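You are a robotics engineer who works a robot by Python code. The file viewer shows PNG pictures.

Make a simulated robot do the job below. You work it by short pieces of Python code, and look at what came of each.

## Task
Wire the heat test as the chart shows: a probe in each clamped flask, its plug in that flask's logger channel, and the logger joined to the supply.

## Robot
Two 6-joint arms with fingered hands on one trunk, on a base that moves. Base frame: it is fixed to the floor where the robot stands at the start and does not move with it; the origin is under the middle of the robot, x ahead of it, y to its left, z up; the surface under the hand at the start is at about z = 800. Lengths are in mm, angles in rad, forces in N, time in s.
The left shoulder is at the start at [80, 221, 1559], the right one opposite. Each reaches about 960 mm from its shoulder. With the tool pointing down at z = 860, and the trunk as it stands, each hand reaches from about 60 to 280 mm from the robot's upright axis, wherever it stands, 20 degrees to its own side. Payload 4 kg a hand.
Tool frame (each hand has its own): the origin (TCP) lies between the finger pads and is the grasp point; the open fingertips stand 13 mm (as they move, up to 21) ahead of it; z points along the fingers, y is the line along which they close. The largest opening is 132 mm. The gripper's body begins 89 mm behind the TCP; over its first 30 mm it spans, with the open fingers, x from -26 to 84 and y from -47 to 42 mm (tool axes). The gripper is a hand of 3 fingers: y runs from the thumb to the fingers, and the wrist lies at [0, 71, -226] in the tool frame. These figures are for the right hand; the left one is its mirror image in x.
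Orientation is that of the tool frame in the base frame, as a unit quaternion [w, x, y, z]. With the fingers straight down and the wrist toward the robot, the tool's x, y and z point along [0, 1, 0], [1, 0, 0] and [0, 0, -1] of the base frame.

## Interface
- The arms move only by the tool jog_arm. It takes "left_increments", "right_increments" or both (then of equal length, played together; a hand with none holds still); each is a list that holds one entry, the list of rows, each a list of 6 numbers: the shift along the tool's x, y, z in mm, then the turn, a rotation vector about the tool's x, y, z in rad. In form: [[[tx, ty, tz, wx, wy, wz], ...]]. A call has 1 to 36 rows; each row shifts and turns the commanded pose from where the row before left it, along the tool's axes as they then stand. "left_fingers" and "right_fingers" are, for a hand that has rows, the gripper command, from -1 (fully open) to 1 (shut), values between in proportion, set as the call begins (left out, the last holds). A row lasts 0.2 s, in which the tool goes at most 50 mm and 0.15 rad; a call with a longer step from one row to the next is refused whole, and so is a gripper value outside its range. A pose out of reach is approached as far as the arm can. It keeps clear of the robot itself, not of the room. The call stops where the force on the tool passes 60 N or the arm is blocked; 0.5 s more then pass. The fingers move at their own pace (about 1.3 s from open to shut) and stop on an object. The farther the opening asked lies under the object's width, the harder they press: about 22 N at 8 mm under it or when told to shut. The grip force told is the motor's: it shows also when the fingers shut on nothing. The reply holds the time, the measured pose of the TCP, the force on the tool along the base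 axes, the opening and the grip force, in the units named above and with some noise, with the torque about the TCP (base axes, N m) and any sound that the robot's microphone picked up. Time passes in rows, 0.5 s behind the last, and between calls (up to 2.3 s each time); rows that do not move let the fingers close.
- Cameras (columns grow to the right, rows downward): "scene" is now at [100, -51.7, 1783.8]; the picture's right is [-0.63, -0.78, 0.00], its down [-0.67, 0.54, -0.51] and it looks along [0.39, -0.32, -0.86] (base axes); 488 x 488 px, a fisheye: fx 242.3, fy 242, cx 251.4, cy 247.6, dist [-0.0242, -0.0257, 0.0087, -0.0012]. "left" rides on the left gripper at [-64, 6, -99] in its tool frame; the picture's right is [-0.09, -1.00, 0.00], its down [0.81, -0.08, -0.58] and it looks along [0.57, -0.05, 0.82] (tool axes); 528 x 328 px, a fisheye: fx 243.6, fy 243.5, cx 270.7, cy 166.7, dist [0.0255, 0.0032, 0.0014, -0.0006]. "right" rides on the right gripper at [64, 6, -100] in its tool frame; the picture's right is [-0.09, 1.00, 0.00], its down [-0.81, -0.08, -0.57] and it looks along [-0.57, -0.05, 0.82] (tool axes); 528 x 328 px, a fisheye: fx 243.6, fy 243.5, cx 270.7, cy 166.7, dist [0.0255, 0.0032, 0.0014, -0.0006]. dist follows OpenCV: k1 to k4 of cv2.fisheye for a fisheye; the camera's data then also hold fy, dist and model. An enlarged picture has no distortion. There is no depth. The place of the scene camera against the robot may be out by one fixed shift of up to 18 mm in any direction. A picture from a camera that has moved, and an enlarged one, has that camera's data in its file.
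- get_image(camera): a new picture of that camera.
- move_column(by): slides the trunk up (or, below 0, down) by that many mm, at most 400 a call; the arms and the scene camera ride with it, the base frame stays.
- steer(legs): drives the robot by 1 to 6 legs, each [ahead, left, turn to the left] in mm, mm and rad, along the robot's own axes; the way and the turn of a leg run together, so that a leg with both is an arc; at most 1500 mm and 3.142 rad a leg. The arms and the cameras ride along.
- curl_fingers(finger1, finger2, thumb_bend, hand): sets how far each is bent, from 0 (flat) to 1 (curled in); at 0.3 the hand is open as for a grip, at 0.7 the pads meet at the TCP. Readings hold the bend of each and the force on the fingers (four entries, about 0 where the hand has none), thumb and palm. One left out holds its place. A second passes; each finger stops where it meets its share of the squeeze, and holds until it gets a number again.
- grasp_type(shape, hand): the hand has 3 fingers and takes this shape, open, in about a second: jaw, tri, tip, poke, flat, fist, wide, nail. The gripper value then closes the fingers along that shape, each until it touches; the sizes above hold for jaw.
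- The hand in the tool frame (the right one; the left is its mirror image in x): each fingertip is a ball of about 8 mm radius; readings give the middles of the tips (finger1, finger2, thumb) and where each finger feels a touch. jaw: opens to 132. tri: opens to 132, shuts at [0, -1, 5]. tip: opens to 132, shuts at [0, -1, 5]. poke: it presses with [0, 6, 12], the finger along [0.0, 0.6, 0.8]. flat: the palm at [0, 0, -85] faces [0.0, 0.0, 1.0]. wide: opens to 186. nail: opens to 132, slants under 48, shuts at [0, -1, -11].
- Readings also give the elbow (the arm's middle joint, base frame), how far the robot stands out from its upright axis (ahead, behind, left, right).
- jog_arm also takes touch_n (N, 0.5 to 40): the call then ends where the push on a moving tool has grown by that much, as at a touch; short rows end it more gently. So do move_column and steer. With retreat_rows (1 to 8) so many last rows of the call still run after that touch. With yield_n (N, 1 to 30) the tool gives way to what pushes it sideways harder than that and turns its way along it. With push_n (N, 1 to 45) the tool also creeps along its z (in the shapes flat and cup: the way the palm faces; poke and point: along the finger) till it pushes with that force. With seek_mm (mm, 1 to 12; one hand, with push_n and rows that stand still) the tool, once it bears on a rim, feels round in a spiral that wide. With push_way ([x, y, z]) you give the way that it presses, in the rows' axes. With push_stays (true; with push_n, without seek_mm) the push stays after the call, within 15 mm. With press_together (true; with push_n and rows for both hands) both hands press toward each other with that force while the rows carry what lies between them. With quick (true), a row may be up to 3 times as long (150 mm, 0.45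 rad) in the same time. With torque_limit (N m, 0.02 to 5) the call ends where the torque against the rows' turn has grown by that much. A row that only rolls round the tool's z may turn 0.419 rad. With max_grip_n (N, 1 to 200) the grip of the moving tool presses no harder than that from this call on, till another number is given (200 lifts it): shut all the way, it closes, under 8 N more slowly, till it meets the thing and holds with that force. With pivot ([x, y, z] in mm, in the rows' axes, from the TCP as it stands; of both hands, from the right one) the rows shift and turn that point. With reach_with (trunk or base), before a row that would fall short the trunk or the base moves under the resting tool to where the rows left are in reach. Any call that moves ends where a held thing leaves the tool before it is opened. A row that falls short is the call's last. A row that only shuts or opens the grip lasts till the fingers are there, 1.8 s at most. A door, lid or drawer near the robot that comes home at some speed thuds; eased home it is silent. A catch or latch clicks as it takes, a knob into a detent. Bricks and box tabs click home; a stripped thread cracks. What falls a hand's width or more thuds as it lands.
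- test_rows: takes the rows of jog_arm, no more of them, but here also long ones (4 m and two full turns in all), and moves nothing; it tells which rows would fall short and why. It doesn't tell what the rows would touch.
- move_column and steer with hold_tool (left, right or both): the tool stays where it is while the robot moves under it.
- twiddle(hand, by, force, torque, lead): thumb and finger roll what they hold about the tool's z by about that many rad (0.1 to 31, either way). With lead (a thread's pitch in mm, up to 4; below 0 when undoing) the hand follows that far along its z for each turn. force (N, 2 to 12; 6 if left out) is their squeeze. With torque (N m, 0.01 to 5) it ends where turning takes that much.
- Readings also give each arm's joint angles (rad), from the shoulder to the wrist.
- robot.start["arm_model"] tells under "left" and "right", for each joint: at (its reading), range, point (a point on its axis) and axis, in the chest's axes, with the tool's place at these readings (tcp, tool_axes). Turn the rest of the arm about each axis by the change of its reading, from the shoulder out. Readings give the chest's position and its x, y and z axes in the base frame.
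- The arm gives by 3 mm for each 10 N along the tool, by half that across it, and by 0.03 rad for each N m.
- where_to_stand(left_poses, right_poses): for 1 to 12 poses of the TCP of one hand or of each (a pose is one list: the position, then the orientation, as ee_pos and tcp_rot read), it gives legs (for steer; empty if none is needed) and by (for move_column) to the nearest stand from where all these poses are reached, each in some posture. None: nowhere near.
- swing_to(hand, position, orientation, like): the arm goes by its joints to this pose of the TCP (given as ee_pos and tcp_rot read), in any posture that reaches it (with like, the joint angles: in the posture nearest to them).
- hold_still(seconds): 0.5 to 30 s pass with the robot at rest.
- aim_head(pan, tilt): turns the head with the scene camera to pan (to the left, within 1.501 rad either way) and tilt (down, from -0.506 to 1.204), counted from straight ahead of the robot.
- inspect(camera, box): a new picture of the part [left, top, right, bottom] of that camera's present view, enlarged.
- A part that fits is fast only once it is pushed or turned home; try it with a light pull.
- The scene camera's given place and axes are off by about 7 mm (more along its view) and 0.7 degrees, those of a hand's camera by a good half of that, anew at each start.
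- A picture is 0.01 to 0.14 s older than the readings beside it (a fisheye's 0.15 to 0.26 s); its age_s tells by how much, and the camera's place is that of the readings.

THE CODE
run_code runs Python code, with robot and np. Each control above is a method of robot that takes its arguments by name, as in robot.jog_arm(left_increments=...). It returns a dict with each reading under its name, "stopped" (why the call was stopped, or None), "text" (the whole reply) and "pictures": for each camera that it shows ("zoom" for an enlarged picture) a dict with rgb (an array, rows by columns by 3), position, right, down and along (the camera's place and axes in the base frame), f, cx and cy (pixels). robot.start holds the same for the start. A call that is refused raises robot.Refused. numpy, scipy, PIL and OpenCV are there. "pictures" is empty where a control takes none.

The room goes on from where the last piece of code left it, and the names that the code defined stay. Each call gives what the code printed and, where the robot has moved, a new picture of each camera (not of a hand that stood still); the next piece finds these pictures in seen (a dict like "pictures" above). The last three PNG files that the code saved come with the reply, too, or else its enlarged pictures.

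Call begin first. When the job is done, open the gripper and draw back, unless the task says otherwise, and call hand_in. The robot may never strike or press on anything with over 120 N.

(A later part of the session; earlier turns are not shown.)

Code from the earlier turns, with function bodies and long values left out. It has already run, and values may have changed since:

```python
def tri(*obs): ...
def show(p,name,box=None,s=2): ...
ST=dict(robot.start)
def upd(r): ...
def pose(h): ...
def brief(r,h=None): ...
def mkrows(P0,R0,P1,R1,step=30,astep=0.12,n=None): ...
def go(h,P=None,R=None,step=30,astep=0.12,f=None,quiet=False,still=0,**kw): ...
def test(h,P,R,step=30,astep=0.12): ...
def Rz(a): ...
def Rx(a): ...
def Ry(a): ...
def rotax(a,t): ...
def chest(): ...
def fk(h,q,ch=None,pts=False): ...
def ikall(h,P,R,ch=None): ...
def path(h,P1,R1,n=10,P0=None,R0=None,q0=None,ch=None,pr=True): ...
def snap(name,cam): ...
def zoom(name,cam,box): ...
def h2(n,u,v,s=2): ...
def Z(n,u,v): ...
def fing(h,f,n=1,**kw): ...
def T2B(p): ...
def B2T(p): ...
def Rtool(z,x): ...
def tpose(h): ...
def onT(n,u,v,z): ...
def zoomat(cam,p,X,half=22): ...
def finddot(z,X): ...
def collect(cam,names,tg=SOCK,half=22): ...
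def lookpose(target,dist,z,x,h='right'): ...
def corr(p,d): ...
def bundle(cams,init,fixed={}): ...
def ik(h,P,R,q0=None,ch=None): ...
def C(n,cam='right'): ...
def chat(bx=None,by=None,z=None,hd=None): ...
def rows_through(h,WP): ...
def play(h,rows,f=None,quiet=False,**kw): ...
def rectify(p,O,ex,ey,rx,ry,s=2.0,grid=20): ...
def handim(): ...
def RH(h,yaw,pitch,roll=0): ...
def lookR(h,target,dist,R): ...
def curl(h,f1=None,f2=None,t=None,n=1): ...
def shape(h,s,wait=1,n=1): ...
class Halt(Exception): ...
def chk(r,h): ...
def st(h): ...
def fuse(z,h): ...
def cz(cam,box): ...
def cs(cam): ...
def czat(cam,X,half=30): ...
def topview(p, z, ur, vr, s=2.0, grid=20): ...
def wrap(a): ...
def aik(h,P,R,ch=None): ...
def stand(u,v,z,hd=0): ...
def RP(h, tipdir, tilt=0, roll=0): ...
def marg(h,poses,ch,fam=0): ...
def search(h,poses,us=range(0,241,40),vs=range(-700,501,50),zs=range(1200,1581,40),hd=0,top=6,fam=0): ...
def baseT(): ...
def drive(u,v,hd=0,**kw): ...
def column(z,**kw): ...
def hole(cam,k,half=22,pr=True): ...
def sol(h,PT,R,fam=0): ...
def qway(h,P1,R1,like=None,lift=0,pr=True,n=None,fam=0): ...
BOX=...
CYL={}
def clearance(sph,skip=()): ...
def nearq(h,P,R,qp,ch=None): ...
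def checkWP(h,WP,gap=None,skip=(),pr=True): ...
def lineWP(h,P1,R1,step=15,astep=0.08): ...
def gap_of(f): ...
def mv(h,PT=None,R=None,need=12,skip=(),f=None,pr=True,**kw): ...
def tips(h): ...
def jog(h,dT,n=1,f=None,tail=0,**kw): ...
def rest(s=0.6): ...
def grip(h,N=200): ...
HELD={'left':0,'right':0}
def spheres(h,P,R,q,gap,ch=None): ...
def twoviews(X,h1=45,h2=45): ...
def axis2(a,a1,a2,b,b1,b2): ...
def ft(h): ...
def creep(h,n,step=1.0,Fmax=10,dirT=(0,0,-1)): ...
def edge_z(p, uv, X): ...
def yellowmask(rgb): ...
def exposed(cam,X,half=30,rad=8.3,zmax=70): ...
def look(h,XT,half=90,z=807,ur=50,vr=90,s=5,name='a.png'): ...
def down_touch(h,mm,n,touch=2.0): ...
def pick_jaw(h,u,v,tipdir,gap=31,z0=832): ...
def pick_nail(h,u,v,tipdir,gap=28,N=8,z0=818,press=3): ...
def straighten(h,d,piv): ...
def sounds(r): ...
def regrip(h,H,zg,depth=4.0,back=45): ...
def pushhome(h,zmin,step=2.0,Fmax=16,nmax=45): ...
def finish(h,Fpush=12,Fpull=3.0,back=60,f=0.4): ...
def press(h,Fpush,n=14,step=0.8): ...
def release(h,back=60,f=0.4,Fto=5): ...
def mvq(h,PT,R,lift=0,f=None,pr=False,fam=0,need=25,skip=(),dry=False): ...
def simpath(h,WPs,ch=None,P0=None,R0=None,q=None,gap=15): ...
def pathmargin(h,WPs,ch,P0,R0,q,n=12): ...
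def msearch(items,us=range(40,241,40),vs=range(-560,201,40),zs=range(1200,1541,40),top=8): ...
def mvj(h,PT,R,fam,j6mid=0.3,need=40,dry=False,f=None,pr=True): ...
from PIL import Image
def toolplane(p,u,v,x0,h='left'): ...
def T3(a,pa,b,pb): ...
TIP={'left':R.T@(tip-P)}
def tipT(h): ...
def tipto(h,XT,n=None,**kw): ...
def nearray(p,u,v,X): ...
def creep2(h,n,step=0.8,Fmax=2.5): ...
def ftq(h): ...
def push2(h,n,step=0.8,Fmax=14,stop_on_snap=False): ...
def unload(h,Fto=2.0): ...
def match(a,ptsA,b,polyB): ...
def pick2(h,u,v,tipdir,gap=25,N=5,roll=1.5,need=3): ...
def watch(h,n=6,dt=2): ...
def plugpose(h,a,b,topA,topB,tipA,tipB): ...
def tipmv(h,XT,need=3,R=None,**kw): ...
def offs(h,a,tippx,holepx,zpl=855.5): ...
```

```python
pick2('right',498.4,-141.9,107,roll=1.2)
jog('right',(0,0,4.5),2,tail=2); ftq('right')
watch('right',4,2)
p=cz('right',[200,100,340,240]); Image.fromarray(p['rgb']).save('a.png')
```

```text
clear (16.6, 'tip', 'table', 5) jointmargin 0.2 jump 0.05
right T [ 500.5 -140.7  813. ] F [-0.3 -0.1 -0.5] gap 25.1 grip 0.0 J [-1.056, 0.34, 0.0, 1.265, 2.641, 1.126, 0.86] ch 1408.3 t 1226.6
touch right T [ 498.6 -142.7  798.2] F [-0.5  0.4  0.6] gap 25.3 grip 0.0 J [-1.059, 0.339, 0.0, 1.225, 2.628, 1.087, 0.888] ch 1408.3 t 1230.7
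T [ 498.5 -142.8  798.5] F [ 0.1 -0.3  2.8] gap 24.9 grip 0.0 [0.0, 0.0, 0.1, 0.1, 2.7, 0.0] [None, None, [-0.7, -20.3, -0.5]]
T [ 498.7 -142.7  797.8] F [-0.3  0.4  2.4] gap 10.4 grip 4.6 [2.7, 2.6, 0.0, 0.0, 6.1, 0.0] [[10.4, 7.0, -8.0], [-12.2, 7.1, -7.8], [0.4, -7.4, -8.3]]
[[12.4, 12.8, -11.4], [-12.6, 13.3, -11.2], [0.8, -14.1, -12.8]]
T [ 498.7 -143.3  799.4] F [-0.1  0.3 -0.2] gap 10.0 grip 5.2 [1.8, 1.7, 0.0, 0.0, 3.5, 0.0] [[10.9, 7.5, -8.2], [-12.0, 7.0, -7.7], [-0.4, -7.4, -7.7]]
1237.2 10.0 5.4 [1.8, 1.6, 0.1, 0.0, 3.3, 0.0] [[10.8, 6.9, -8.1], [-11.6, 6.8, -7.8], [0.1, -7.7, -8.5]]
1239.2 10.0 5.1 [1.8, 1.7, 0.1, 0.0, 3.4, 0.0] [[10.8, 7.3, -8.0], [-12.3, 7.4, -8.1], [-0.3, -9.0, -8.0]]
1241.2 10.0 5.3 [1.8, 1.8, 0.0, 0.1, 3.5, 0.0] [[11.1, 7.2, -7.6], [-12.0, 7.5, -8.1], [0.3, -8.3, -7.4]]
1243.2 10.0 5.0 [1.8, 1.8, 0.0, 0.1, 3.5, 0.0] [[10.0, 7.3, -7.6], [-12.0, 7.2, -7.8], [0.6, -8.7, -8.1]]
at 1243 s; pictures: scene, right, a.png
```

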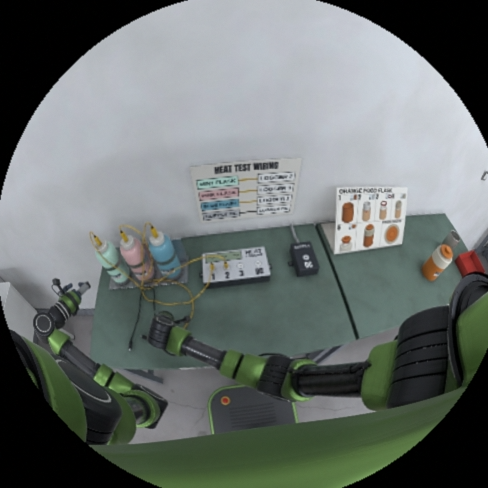

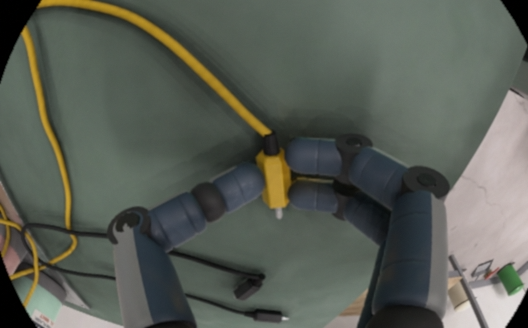

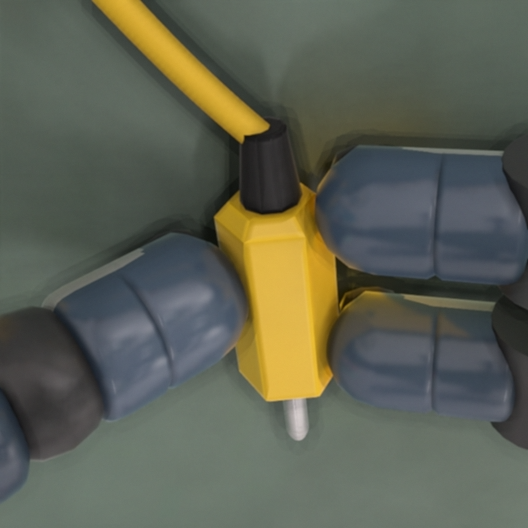

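```python
HELD['right']=30
jog('right',(0,0,8),2,tail=1)
grip('right',8); watch('right',2,2)
for k in range(2):
    jog('right',(8,-20,6),2); jog('right',(-8,20,-6),2)
watch('right',6,3)
p=cz('right',[200,100,340,240]); Image.fromarray(p['rgb']).save('a.png')
```

```text
gap 9.8 grip 5.3 [[12.1, 10.8, -11.4], [-12.6, 13.3, -11.2], [-0.2, -14.0, -12.1]] [1.7, 1.6, 0.1, 0.0, 3.2, 0.0] F [0.18, -0.01, -0.22]
1247.1 9.8 5.0 [1.8, 1.6, 0.0, 0.0, 3.3, 0.0] [[11.4, 5.8, -7.6], [-11.8, 7.3, -8.1], [-0.2, -8.3, -7.7]]
1249.1 9.8 4.7 [1.8, 1.6, 0.0, 0.0, 3.3, 0.0] [[11.9, 6.3, -7.8], [-12.2, 7.2, -8.1], [-0.4, -8.3, -8.8]]
1255.8 9.9 5.1 [1.8, 1.5, 0.0, 0.0, 3.2, 0.0] [[11.3, 6.1, -7.7], [-12.2, 6.8, -8.2], [-0.2, -7.1, -8.3]]
1258.8 8.5 5.0 [1.7, 1.3, 0.0, 0.0, 3.0, 0.0] [[11.3, 6.2, -7.5], [-11.7, 6.5, -8.3], [-1.1, -7.6, -8.7]]
1261.8 8.5 4.6 [1.6, 1.4, 0.0, 0.0, 2.9, 0.1] [[11.5, 5.5, -7.8], [-12.2, 6.1, -8.6], [-0.4, -6.9, -7.8]]
1264.8 8.5 4.8 [1.5, 1.4, 0.1, 0.1, 2.8, 0.0] [[10.7, 5.7, -7.8], [-12.2, 6.7, -8.6], [0.3, -7.4, -8.3]]
1267.8 8.5 4.9 [1.6, 1.3, 0.0, 0.0, 2.9, 0.0] [[10.9, 6.0, -7.3], [-11.8, 6.4, -8.2], [-0.1, -7.4, -8.4]]
1270.8 7.1 4.8 [1.9, 1.8, 0.1, 0.0, 3.5, 0.0] [[11.5, 6.1, -8.2], [-12.1, 5.7, -7.0], [-0.1, -5.8, -9.6]]
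at 1271 s; pictures: scene, right, a.png
```

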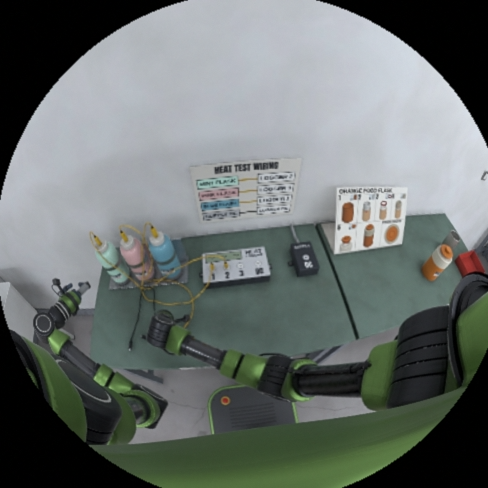

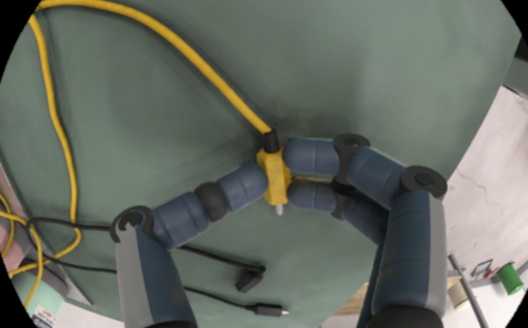

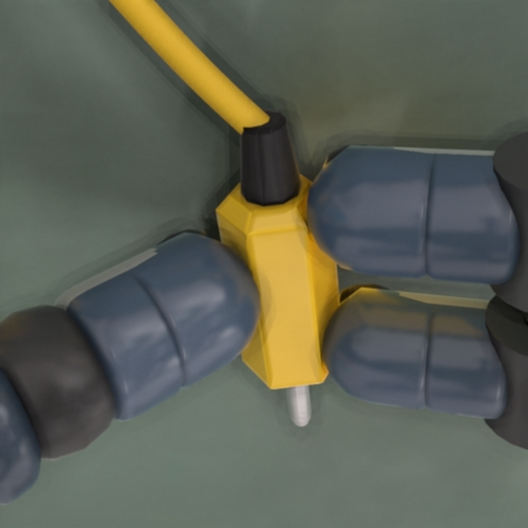

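```python
watch('right',2,2)
r=jog('right',(20,-100,18),10,tail=1); print(r['stopped']); ftq('right')
watch('right',3,2)
p=cz('right',[200,100,340,240]); Image.fromarray(p['rgb']).save('a.png')
```

```text
1272.8 7.3 4.9 [1.8, 2.0, 0.0, 0.1, 3.8, 0.0] [[11.3, 6.6, -8.1], [-11.5, 5.9, -5.9], [0.0, -6.2, -8.9]]
1274.8 7.6 4.8 [1.6, 2.1, 0.1, 0.1, 3.6, 0.1] [[11.1, 5.0, -7.1], [-12.5, 6.0, -6.9], [0.6, -6.4, -7.9]]
None
T [ 518.9 -243.   827.5] F [-0.   0.   0.1] gap 7.6 grip 5.0 [2.0, 2.0, 0.0, 0.0, 3.7, 0.0] [[11.4, 5.2, -7.2], [-12.3, 5.7, -6.6], [-0.5, -5.7, -8.3]]
1279.5 7.4 8.3 [3.9, 3.2, 0.0, 0.1, 6.5, 0.1] [[9.6, 6.1, -4.4], [-12.1, 6.0, -6.3], [0.1, -6.4, -8.9]]
1281.5 7.4 8.3 [3.8, 3.3, 0.1, 0.1, 6.6, 0.0] [[10.0, 5.5, -6.4], [-11.4, 6.4, -5.7], [-0.3, -6.3, -8.7]]
1283.5 7.4 7.1 [4.0, 3.3, 0.0, 0.1, 6.6, 0.0] [[10.5, 5.6, -6.1], [-11.6, 5.7, -6.2], [0.6, -6.1, -9.1]]
at 1284 s; pictures: scene, right, a.png
```

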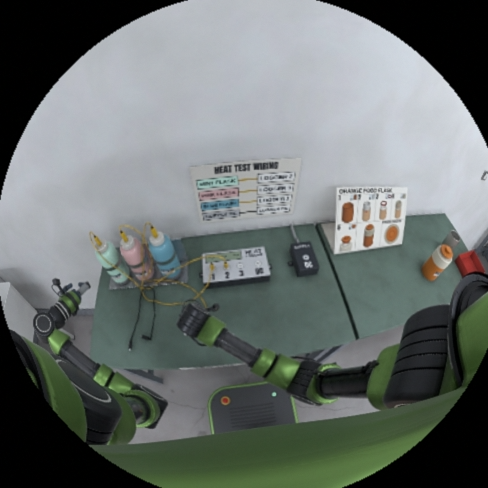

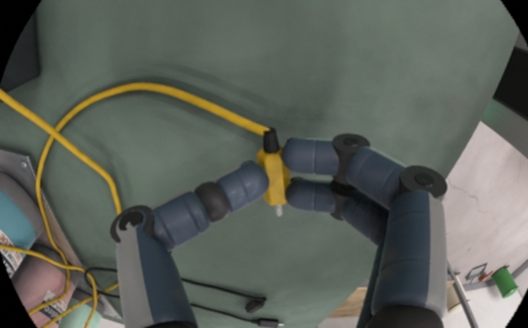

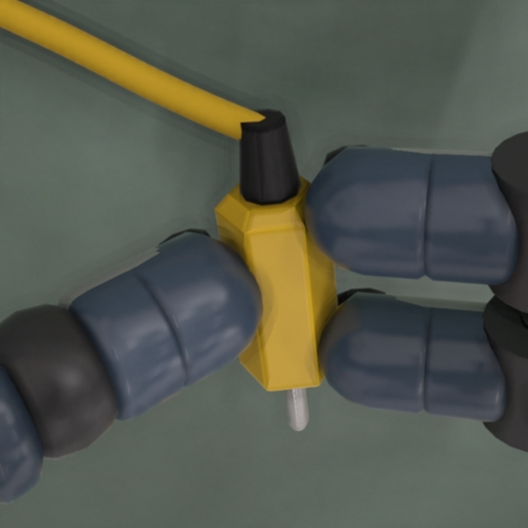

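```python
r=jog('right',(0,-120,55),11,tail=1); print(r['stopped']); ftq('right'); st('right')
mvq('right',(620,-420,935),RH('right',15,0),fam=0,dry=True,pr=True)
```

```text
None
T [ 516.6 -362.   882. ] F [-0.1 -0.  -0.1] gap 7.5 grip 7.5 [4.7, 3.1, 0.0, 0.1, 6.9, 0.0] [[9.6, 6.3, -5.2], [-12.4, 6.0, -5.6], [0.4, -6.2, -9.0]]
right T [ 516.6 -362.   882. ] F [-0.1 -0.   0. ] gap 7.5 grip 7.5 J [-0.705, -0.08, 0.0, 1.988, 2.861, 1.281, 0.401] ch 1408.4 t 1286.4
q1 [-0.224 -0.332  0.     1.695  1.796 -0.756 -0.302] margin 0.66
   3 tcp [ 580. -398.  881.] wrist [ 458. -401. 1084.] z [ 0.26 -0.09 -0.96] cam [ 0.31 -0.93  0.17]
   6 tcp [ 630. -432.  894.] wrist [ 461. -425. 1059.] z [ 0.5  -0.18 -0.85] cam [ 0.32 -0.88  0.37]
   9 tcp [ 665. -459.  914.] wrist [ 461. -449. 1034.] z [ 0.7  -0.23 -0.68] cam [ 0.3  -0.77  0.57]
   12 tcp [ 682. -471.  935.] wrist [ 458. -473. 1010.] z [ 0.85 -0.23 -0.48] cam [ 0.25 -0.61  0.75]
   15 tcp [ 682. -469.  950.] wrist [ 451. -496.  987.] z [ 0.95 -0.16 -0.28] cam [ 0.19 -0.43  0.88]
   18 tcp [ 667. -453.  953.] wrist [ 440. -519.  964.] z [ 0.99 -0.01 -0.12] cam [ 0.11 -0.23  0.97]
   21 tcp [ 634. -429.  942.] wrist [ 426. -540.  942.] z [ 0.98  0.19 -0.02] cam [ 0.03 -0.05  1.  ]
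   22 tcp [ 620. -420.  935.] wrist [ 420. -547.  935.] z [0.97 0.26 0.  ] cam [0. 0. 1.]
clear (16.3, 'tkn', 'cables', 6) jointmargin -0.09 jump 0.1
at 1286 s; pictures: scene, right
```

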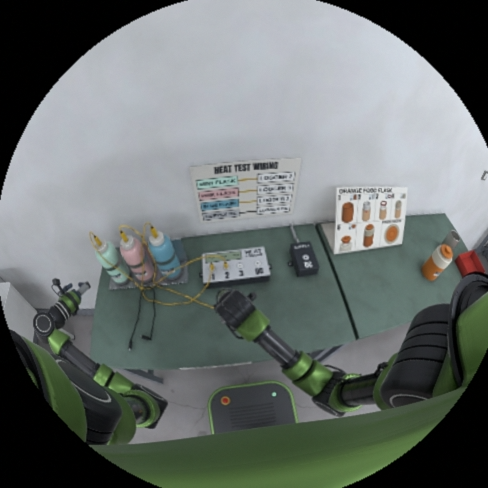

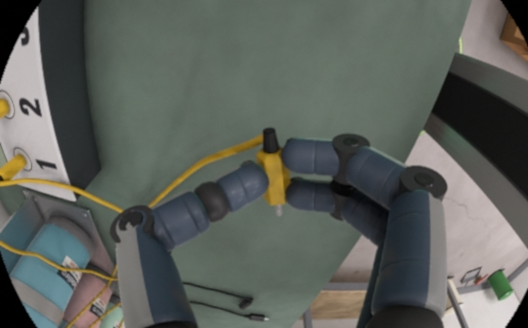

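```python
mvq('right',(620,-420,935),RH('right',15,0),fam=0,need=12)
rest(0.5); ftq('right')
pz=cz('scene',[90,215,300,345]); Image.fromarray(pz['rgb']).resize((pz['rgb'].shape[1]*2,pz['rgb'].shape[0]*2),Image.LANCZOS).save('b.png')
mv('left',(585,-60,1010),RH('left',-10,20),need=25)
mv('left',(585,-240,915),RH('left',-42,8),need=15)
rest(0.5)
P,R=pose('right'); X=P+R@np.array([-2,-1,-8])
a,b=twoviews(X,40,55)
```

```text
clear (16.3, 'tkn', 'cables', 6) jointmargin -0.09 jump 0.1
right T [ 622.8 -418.2  932.9] F [-0.6  0.4 -0.1] gap 7.6 grip 7.8 J [-0.239, -0.337, 0.0, 1.703, 1.815, -0.737, -0.278] ch 1408.4 t 1292.7
T [ 622.9 -418.3  933.1] F [ 0.2 -0.2 -0.1] gap 7.6 grip 7.9 [3.8, 3.5, 0.0, 0.0, 6.1, 0.1] [[9.6, 6.3, -4.7], [-11.9, 6.1, -6.2], [-0.8, -6.6, -8.7]]
clear (101.0, 'tip', 'cables2', 0) jointmargin 0.25 jump 0.03
left T [ 585.   -61.2 1010.2] F [-0.2  0.8 -0.2] gap 21.7 grip 0.0 J [0.796, -0.246, 0.0, 2.075, 1.344, -1.756, 0.443] ch 1408.4 t 1295.2
clear (66.1, 'fmid', 'cables', 13) jointmargin 0.18 jump 0.04
left T [ 583.2 -240.2  914.9] F [-0.5  0.1 -0.9] gap 21.7 grip 0.1 J [0.414, -0.18, 0.0, 1.607, 1.421, -1.838, -0.084] ch 1408.4 t 1297.2
at 1298 s; pictures: scene, right, left, b.png, a.png
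```

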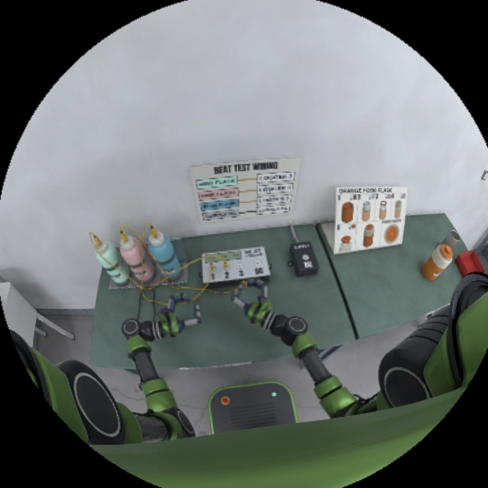

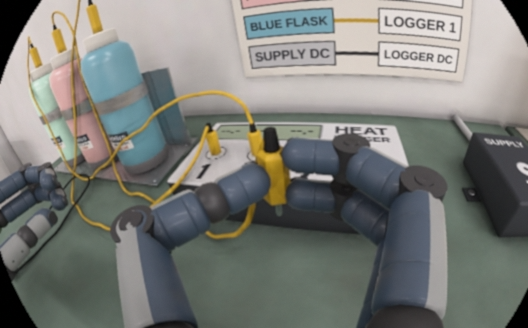

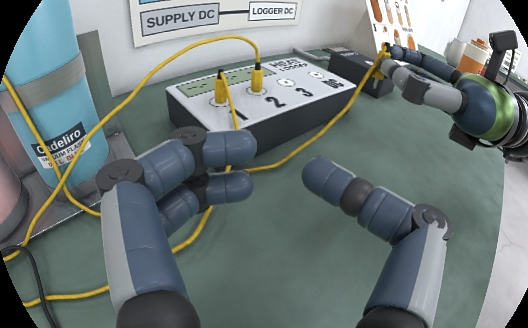

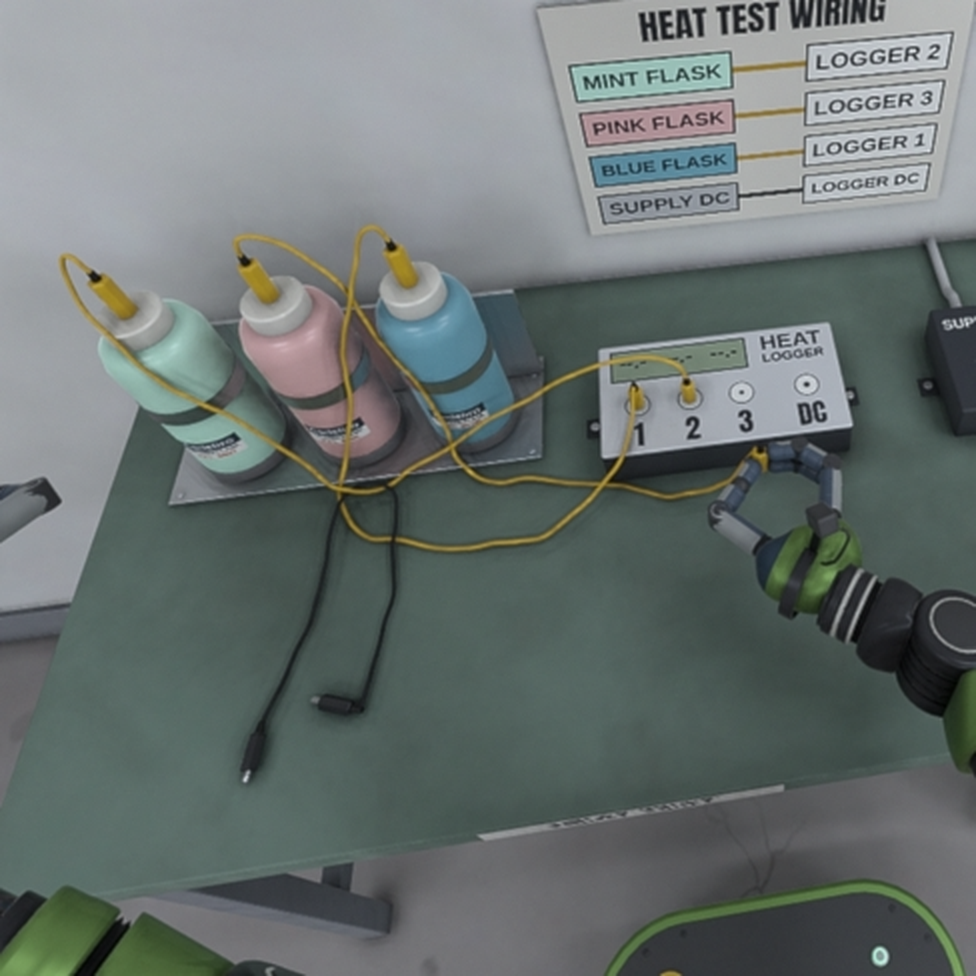

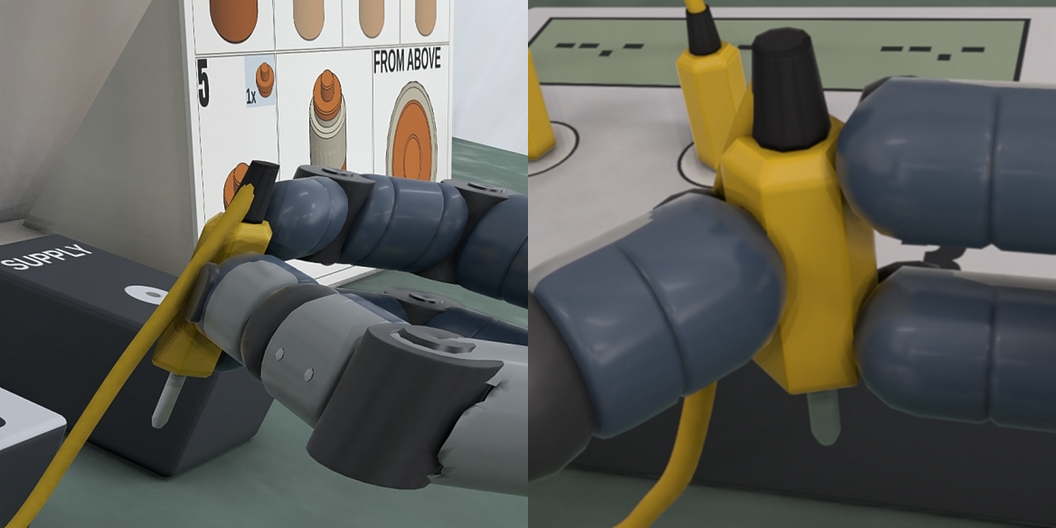

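```python
d=plugpose('right',a,b,(265,163),(252,41),(157,427),(298,443))
straighten('right',d,TIP['right'])
HELD['right']=29
_c=BOX.pop('cables')
tipmv('right',(670,-425,880),step=15)
tipmv('right',(741.5,-415.5,863),need=1,step=10)
ftq('right')
a,b=twoviews(T2B(np.array([742,-415.5,860])),35,30)
```

```text
res [0.49, 0.49] [0.72, 0.72] tool top [22.9  0.2 -4.6] tip [-31.1   0.5  -5.5] len 54.0 d [-0.037  0.024 -0.999] d2 [-0.042  0.021 -0.999]
clear (31.2, 'held', 'logger', 3) jointmargin 0.66 jump 0.06
right T [ 674.8 -423.9  912.7] F [-0.9 -0.2 -0.3] gap 7.6 grip 7.9 J [-0.182, -0.187, 0.0, 1.501, 1.845, -0.806, -0.38] ch 1408.4 t 1300.2
tip [ 669.6 -425.5  881.4]
clear (10.0, 'held', 'logger', 4) jointmargin 0.71 jump 0.07
right T [ 746.2 -414.6  893.8] F [-1.4  0.7 -0.5] gap 7.6 grip 7.9 J [-0.171, 0.026, 0.0, 1.223, 1.897, -0.834, -0.461] ch 1408.4 t 1302.8
tip [ 741.3 -416.5  862.6]
T [ 746.  -414.8  893.8] F [ 0.2 -0.1 -0.3] gap 7.6 grip 7.7 [3.8, 3.6, 0.1, 0.0, 5.9, 0.0] [[10.1, 5.9, -5.2], [-11.2, 6.1, -6.5], [0.2, -6.3, -9.2]]
at 1303 s; pictures: scene, right, a.png
```

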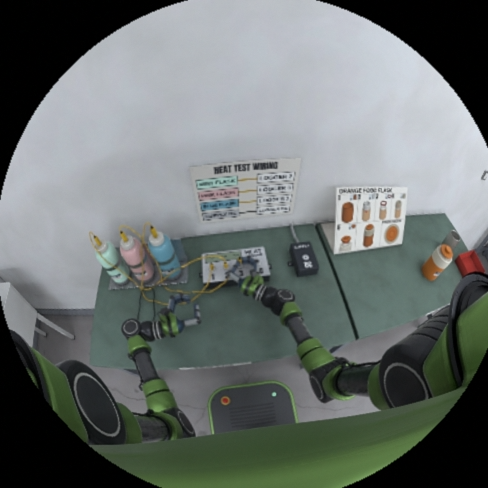

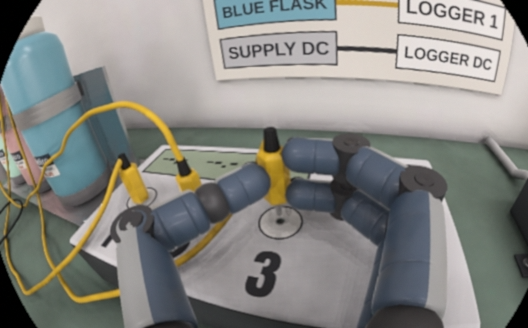

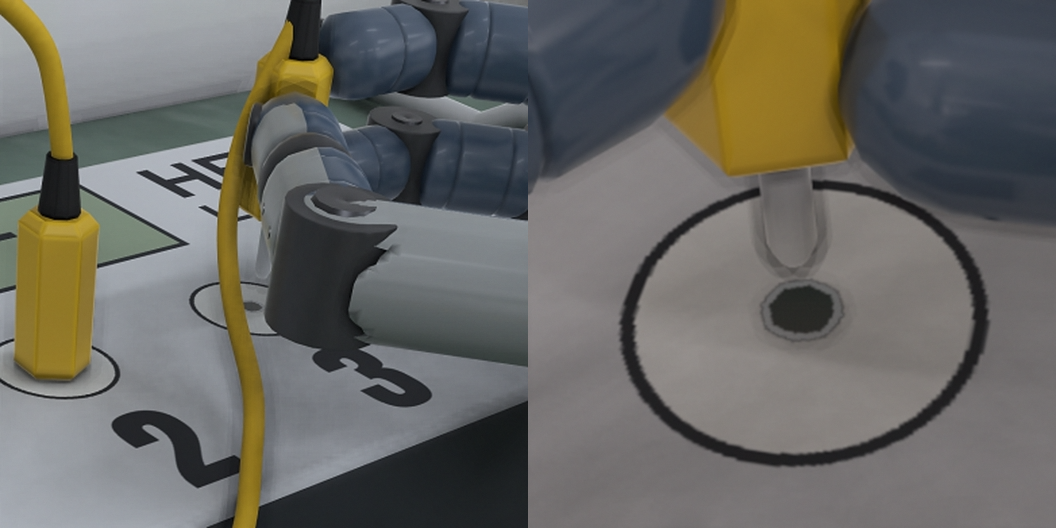

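```python
t,r1=tri((a,262,276),(b,266,261)); H,r2=tri((a,253,306),(b,274,310))
off=B2T(H)-B2T(t); print(B2T(t).round(1),B2T(H).round(1),off.round(2),r1,r2)
jog('right',(off[0],off[1],off[2]+1.5),3,tail=3)
print(tipT('right')); ftq('right')
a,b=twoviews(T2B(np.array([742,-415.5,858])),25,30)
```

```text
[ 741.5 -415.7  862.2] [ 742.8 -415.5  855.4] [ 1.24  0.23 -6.75] [1.02, 1.02] [0.75, 0.75]
[ 742.851 -415.378  855.616]
T [ 747.6 -413.7  886.8] F [ 0.4 -0.   0. ] gap 7.6 grip 8.2 [3.8, 3.5, 0.0, 0.0, 6.0, 0.0] [[10.5, 5.8, -4.8], [-10.9, 5.7, -6.1], [-0.2, -5.5, -9.3]]
at 1305 s; pictures: scene, right, a.png
```

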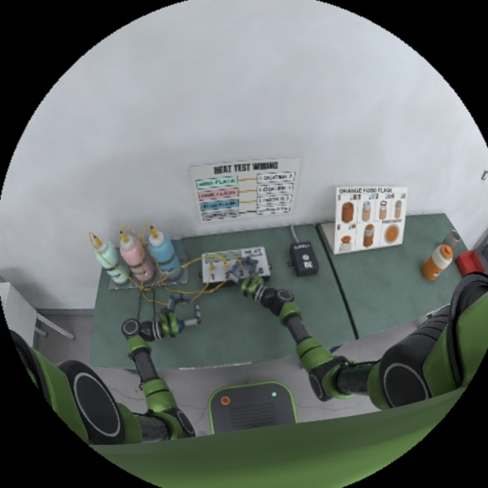

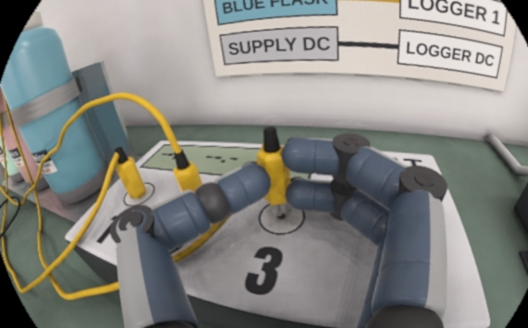

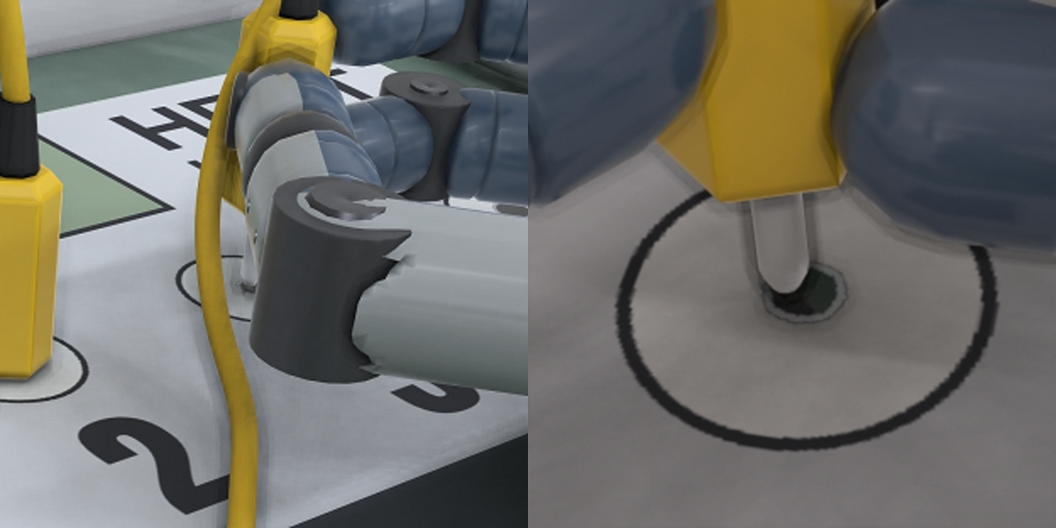

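```python
jog('right',(0.4,-1.3,0),1,tail=2)
creep2('right',5,0.9,2.2)
a,b=twoviews(T2B(np.array([742,-415.5,858])),25,30)
```

```text
[ 742.2 -415.3  855.6] [-0.4  0.5  0. ] 7.6 []
[ 744.8 -416.2  853.3] [-0.2 -0.1  0.7] 7.5 []
[ 742.1 -416.3  851.6] [-0.3  0.2  0.3] 7.3 []
[ 742.1 -416.1  851.1] [-0.3 -0.4  0.9] 7.2 []
[ 744.2 -415.5  853. ] [-0.4 -0.1  1.9] 7.3 []
at 1310 s; pictures: scene, right, a.png
```

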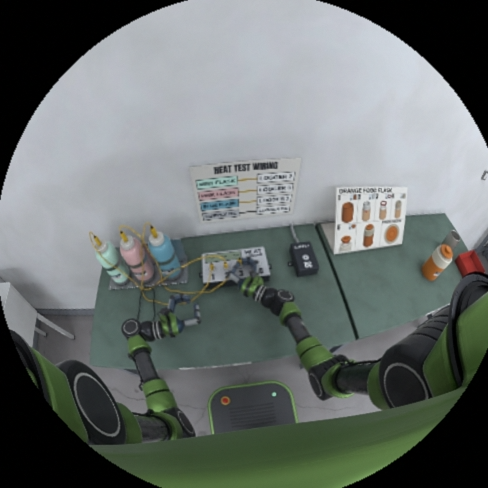

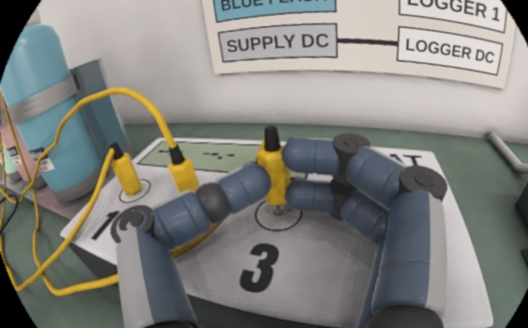

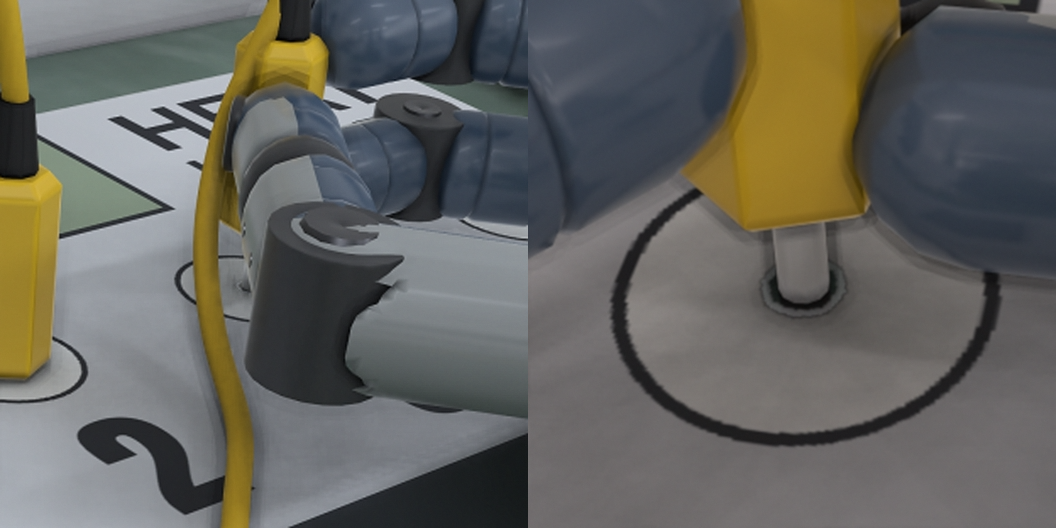

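```python
jog('right',(-0.4,0,0),1,tail=1)
creep2('right',10,0.9,5.5)
ftq('right')
a,b=twoviews(T2B(np.array([742,-415.5,866])),35,45)
```

```text
[ 743.1 -416.3  851. ] [ 0.3 -0.6  1.6] 7.2 []
[ 743.6 -416.   850. ] [ 0.3 -0.6  3. ] 7.0 []
[ 743.6 -416.   850. ] [-0.1 -0.8  3.1] 7.0 []
[ 742.8 -414.3  849.4] [-0.2 -0.5  4. ] 7.4 []
[ 743.7 -415.5  847.5] [-0. -0.  2.] 6.9 []
[ 743.1 -415.   847. ] [0.1 0.2 3.9] 6.9 []
[ 743.1 -414.6  846.7] [-0.1 -0.7  4.3] 6.9 []
[ 743.2 -415.8  846.6] [-0.3 -0.7  5.7] 6.9 []
T [ 747.9 -414.1  877.8] F [-0.3 -0.7  5.7] gap 6.9 grip 8.1 [3.1, 4.1, 0.1, 0.0, 5.2, 0.0] [[11.5, 5.5, -5.6], [-12.9, 5.6, -5.8], [0.6, -4.8, -9.5]]
at 1318 s; pictures: scene, right, a.png
```

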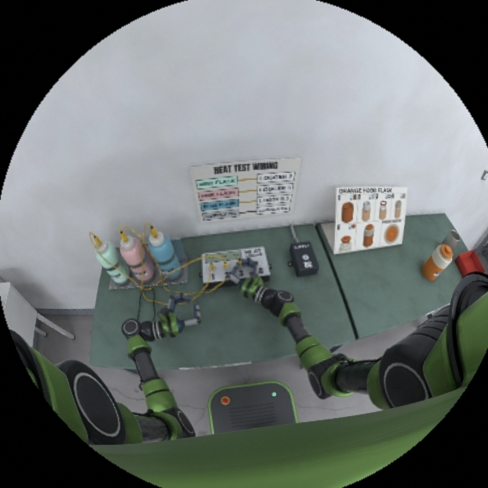

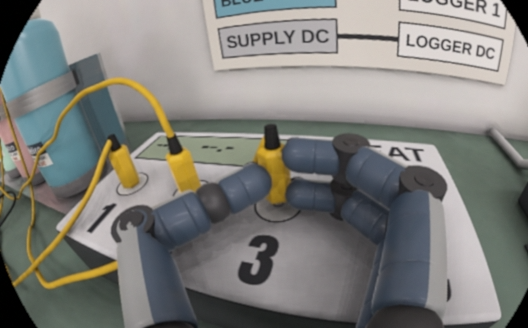

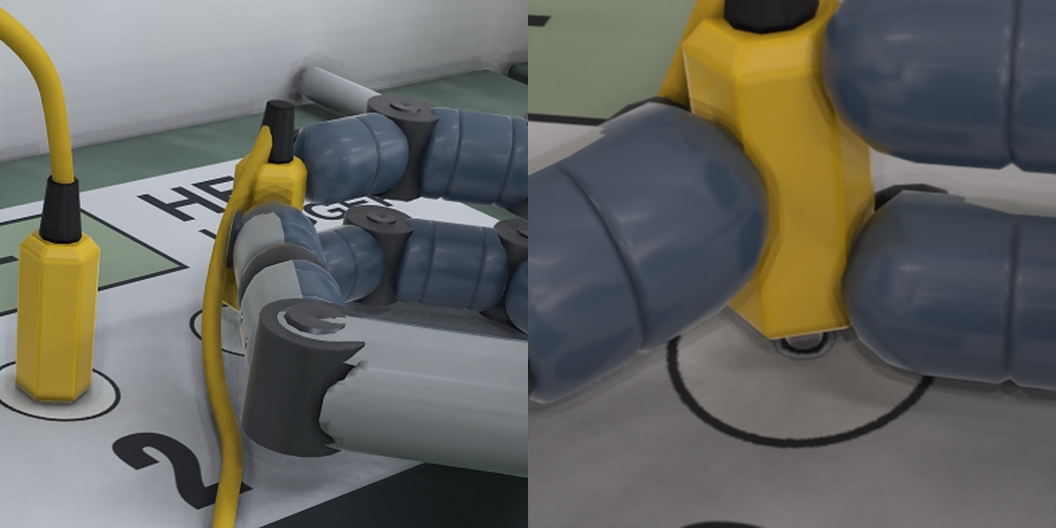

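```python
jog('right',(0,0,1.5),1,tail=3); ftq('right')
r=fing('right',1-21/66,4); print(sounds(r)); ftq('right')
P,R=pose('right'); zT=B2T(R[:,2])
jog('right',(zT[0]*3.6,zT[1]*3.6,885-P[2]),3,tail=2); ftq('right')
a,b=twoviews(T2B(np.array([742,-415.5,876])),40,60)
```

```text
T [ 747.8 -414.3  877.9] F [0.2 0.  3.5] gap 6.9 grip 8.1 [3.1, 3.7, 0.0, 0.0, 5.4, 0.1] [[11.4, 5.6, -5.7], [-13.2, 5.9, -5.1], [-0.5, -4.4, -8.9]]
[]
T [ 747.6 -415.2  876.6] F [-0.   0.1  1.2] gap 21.3 grip 0.1 [0.0, 0.8, 0.0, 0.0, 0.0, 0.1] [None, [-21.8, 45.1, -66.3], None]
T [ 751.4 -412.3  885.2] F [0.  0.1 0.1] gap 21.0 grip 0.0 [0.1, 0.1, 0.0, 0.0, 0.0, 0.0] [None, [-21.8, 45.1, -66.3], None]
at 1322 s; pictures: scene, right, a.png
```

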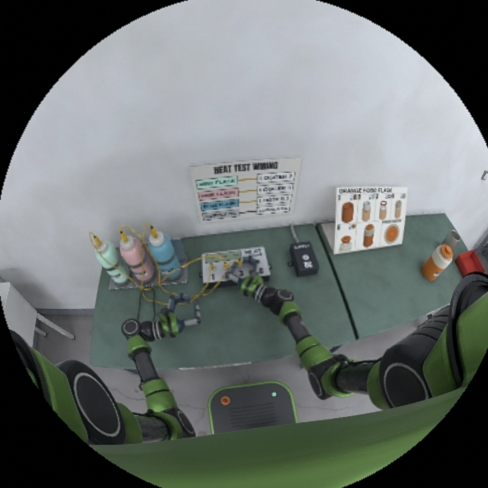

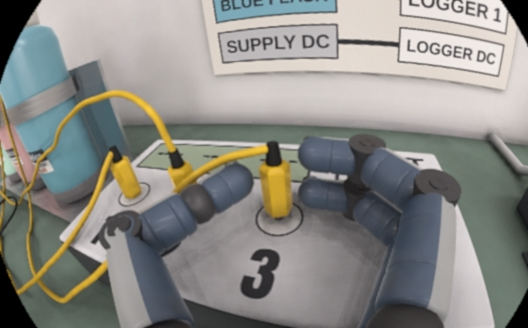

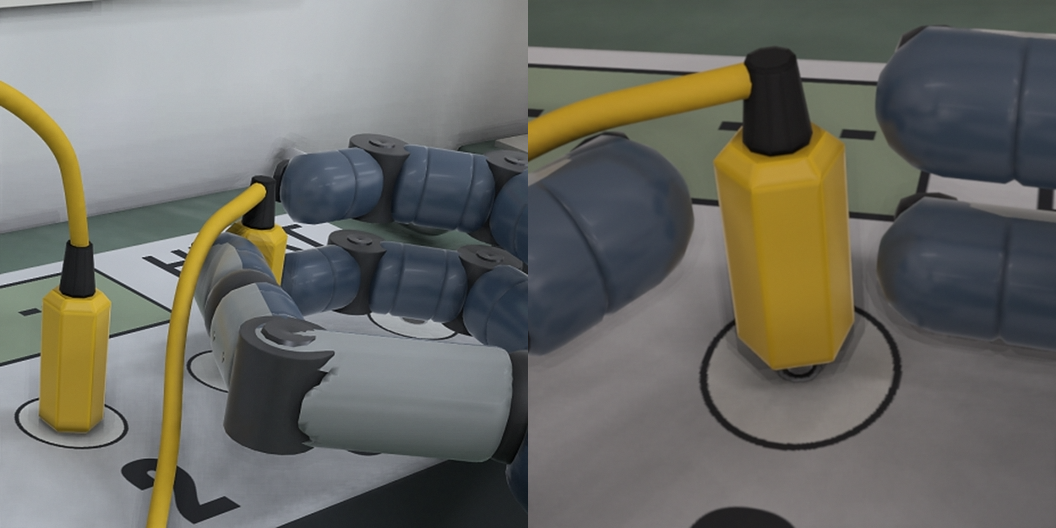

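```python
upd(robot.jog_arm(right_increments=[[[0,0,0,0,-0.035,0]]*2+[[0.]*6]*2],pivot=[0,0,-9]))
P,R=pose('right'); print(B2T(R[:,2]).round(3), B2T(R[:,1]).round(3)); ftq('right')
jog('right',(0,0,884.6-P[2]),1,tail=2)
upd(robot.jog_arm(right_increments=[[[0.]*6]*8],right_fingers=1.0,max_grip_n=10)); rest(0.5); ftq('right')
def push3(h,n,step=0.8,Fmax=16,k=0.35):
    for i in range(n):
        F=B2T(np.array(ST.get(h+'_mean force',ST[h+'_ft_force'])))
        lat=np.clip(np.where(np.abs(F[:2])>0.7,k*F[:2],0),-0.8,0.8)
        r=jog(h,(lat[0],lat[1],-step if F[2]<Fmax else 0),1,tail=3)
        F=B2T(np.array(ST.get(h+'_mean force',ST[h+'_ft_force']))); P,R=pose(h); s=sounds(r)
        print(round(P[2],1),F.round(1),ST[h+'_finger_gap'],s,end=' | ')
        if r.get('stopped') or s: break
    print()
push3('right',14,0.8,15); ftq('right')
a,b=twoviews(T2B(np.array([742,-415.5,872])),40,60)
```

```text
[ 0.968  0.244 -0.05 ] [ 0.245 -0.97   0.002]
T [ 750.9 -413.9  885.3] F [-0.2  0.1 -0.6] gap 21.0 grip 0.0 [0.0, 0.0, 0.1, 0.1, 0.0, 0.0] [None, [-21.8, 45.1, -66.3], None]
T [ 750.1 -413.5  884. ] F [-1.1  0.   0.3] gap 8.0 grip 4.4 [1.7, 2.6, 0.0, 0.0, 3.5, 0.0] [[8.4, 4.9, -9.3], [-11.1, 7.1, -8.0], [0.1, -6.6, -8.1]]
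883.8 [-0.6 -0.9  2.1] 8.1 [] | 884.5 [-0.2 -1.2  2.7] 8.1 [] | 884.1 [-0.3 -0.8  4.2] 8.1 [] | 883.8 [-0.1 -0.7  6.4] 8.0 [] | 883.7 [-0.4 -0.1  6.9] 8.0 [] | 883.5 [-0.3 -0.5  9.2] 8.0 [] | 883.4 [-0.3 -0.6  8.9] 8.0 [] | 882.7 [-0.7 -0.5 10.8] 8.0 [] | 882.7 [-0.6 -0.4 10.6] 8.0 [] | 882.6 [-0.6 -1.4 12.2] 8.0 [] | 882.5 [-0.7 -1.1 13.3] 8.0 [] | 881.9 [-1.   0.3 14.9] 8.0 [] | 877.7 [-0.4  0.  11.8] 8.0 ['heard: snap'] | 
T [ 749.3 -414.5  877.7] F [-0.4  0.  11.8] gap 8.0 grip 5.4 [8.4, 2.0, 0.0, 0.0, 3.3, 0.1] [[7.2, 5.2, -5.0], [-11.0, 6.1, -7.8], [-0.4, -7.4, -9.8]]
at 1338 s; pictures: scene, right, a.png
```

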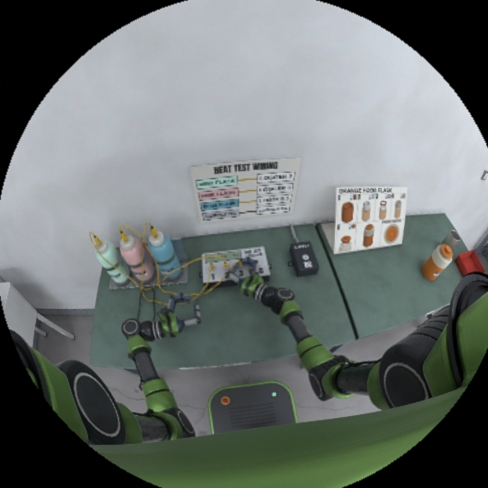

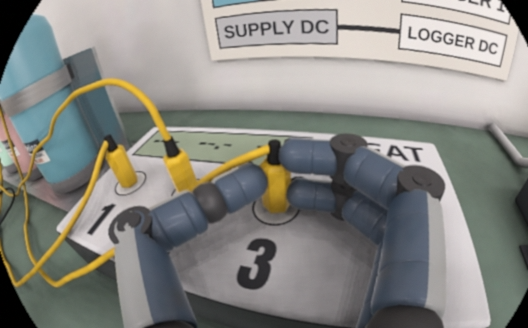

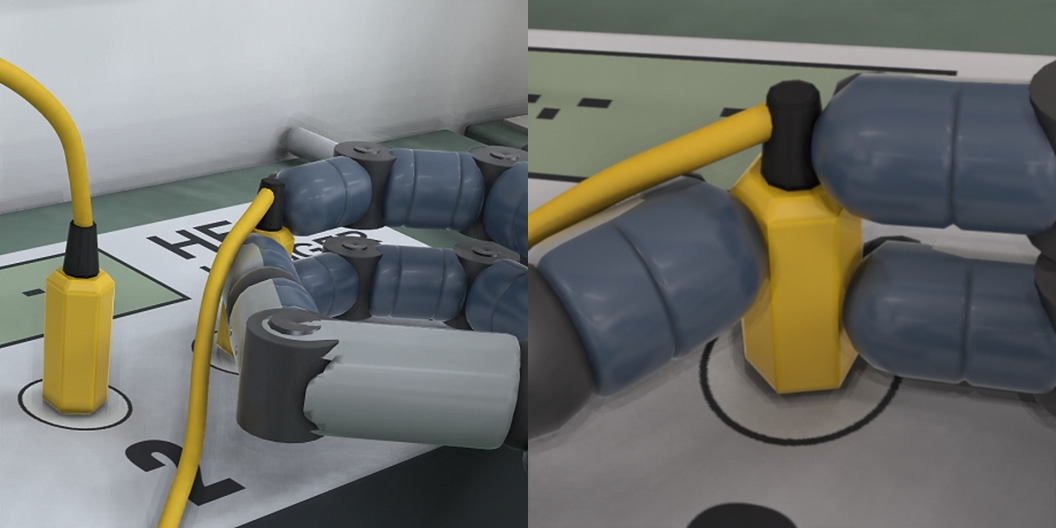

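```python
push2('right',4,0.8,13.5); ftq('right')
unload('right',4)
r=fing('right',1-22/66,4); print(sounds(r))
P,R=pose('right'); zT=B2T(R[:,2]); 
r=jog('right',(-zT[0]*45,-zT[1]*45,4),5,tail=2); print(sounds(r)); HELD['right']=0; st('right')
r=jog('right',(-30,-25,25),4,tail=2); print(sounds(r))
CYL['plug3']=(742,-415.7,8,896); BOX['cables']=([680,-430,800],[800,160,960])
a,b=twoviews(T2B(np.array([742,-365,872])),60,80)
```

```text
877.7 [-0.3  0.5 11.6] 7.9 5.0 [] | 877.7 [-0.6 -0.3 12.8] 7.9 4.6 [] | 877.6 [-0.7 -0.5 13.5] 7.9 5.0 [] | 
T [ 749.4 -414.5  877.6] F [-0.7 -0.5 13.5] gap 7.9 grip 5.0 [12.0, 2.1, 0.1, 0.0, 3.9, 0.1] [[7.1, 4.5, -5.6], [-11.5, 5.2, -8.3], [-0.4, -6.7, -8.7]]
T [ 749.2 -414.7  877.8] F [-1.4  0.7  3.3] gap 7.9 grip 5.2 [3.2, 1.9, 0.0, 0.0, 4.0, 0.0] [[6.2, 5.4, -7.2], [-10.5, 6.7, -9.2], [0.2, -7.8, -8.7]]
[]
[]
right T [ 705.1 -427.7  882.1] F [ 0.9 -0.5 -0.7] gap 23.2 grip 0.0 J [-0.152, -0.089, 0.0, 1.358, 1.805, -0.826, -0.346] ch 1407.4 t 1347.8
[]
at 1349 s; pictures: scene, right, a.png
```

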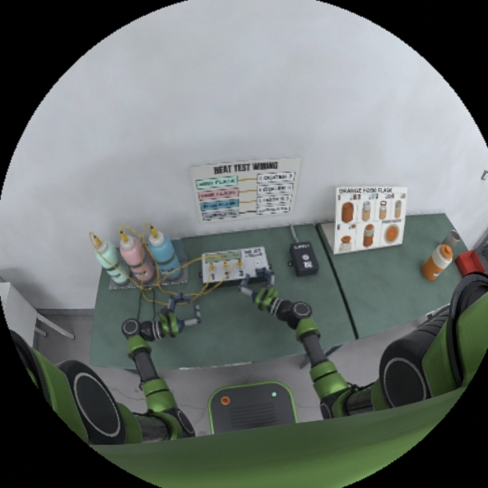

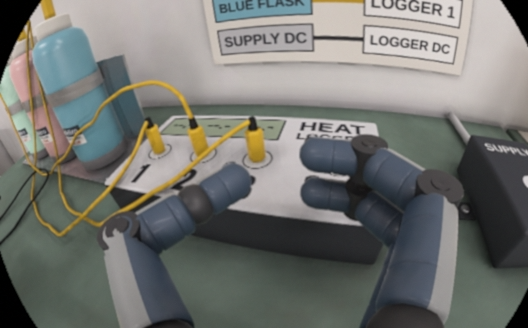

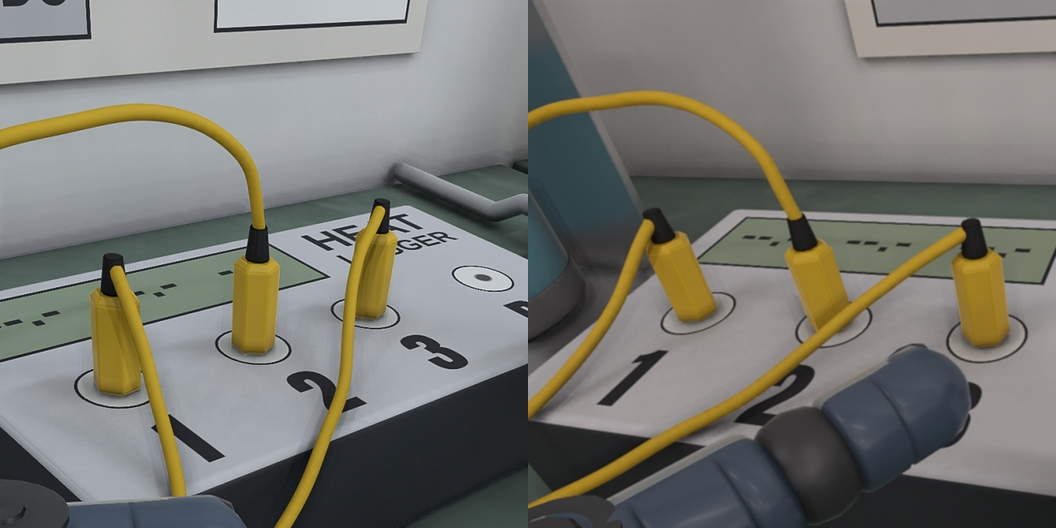

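```python
mv('right',(620,-500,980),RH('right',15,5),need=15)
mv('left',(570,-150,950),RH('left',-15,15),need=20)
mv('left',(590,-20,910),RH('left',0,25),need=20)
rest(0.5)
p=czat('left',T2B(np.array([680,-20,830])),70); Image.fromarray(p['rgb']).save('a.png')
pz=cz('scene',[115,265,195,365]); Image.fromarray(pz['rgb']).resize((pz['rgb'].shape[1]*2,pz['rgb'].shape[0]*2),Image.LANCZOS).save('b.png')
```

```text
clear (19.3, 'tip', 'cables', 0) jointmargin 0.64 jump 0.05
right T [ 617.8 -500.8  980.4] F [-0.3 -0.8  0.1] gap 23.2 grip 0.1 J [0.108, -0.398, 0.0, 1.943, 1.504, -1.061, 0.063] ch 1408.4 t 1350.6
clear (72.9, 'fmid', 'cables', 0) jointmargin 0.21 jump 0.06
left T [ 570.9 -148.8  951.1] F [-0.   0.1 -0.8] gap 21.7 grip 0.0 J [0.618, -0.391, 0.0, 1.96, 1.374, -1.593, 0.162] ch 1408.4 t 1352.2
clear (86.9, 'tip', 'cables', 9) jointmargin 0.42 jump 0.03
left T [592.2 -18.4 911.2] F [ 0.1 -0.2  0.1] gap 21.7 grip 0.0 J [0.813, -0.237, 0.0, 1.838, 1.237, -1.578, 0.318] ch 1409.0 t 1353.7
at 1354 s; pictures: scene, right, left, a.png, b.png
```

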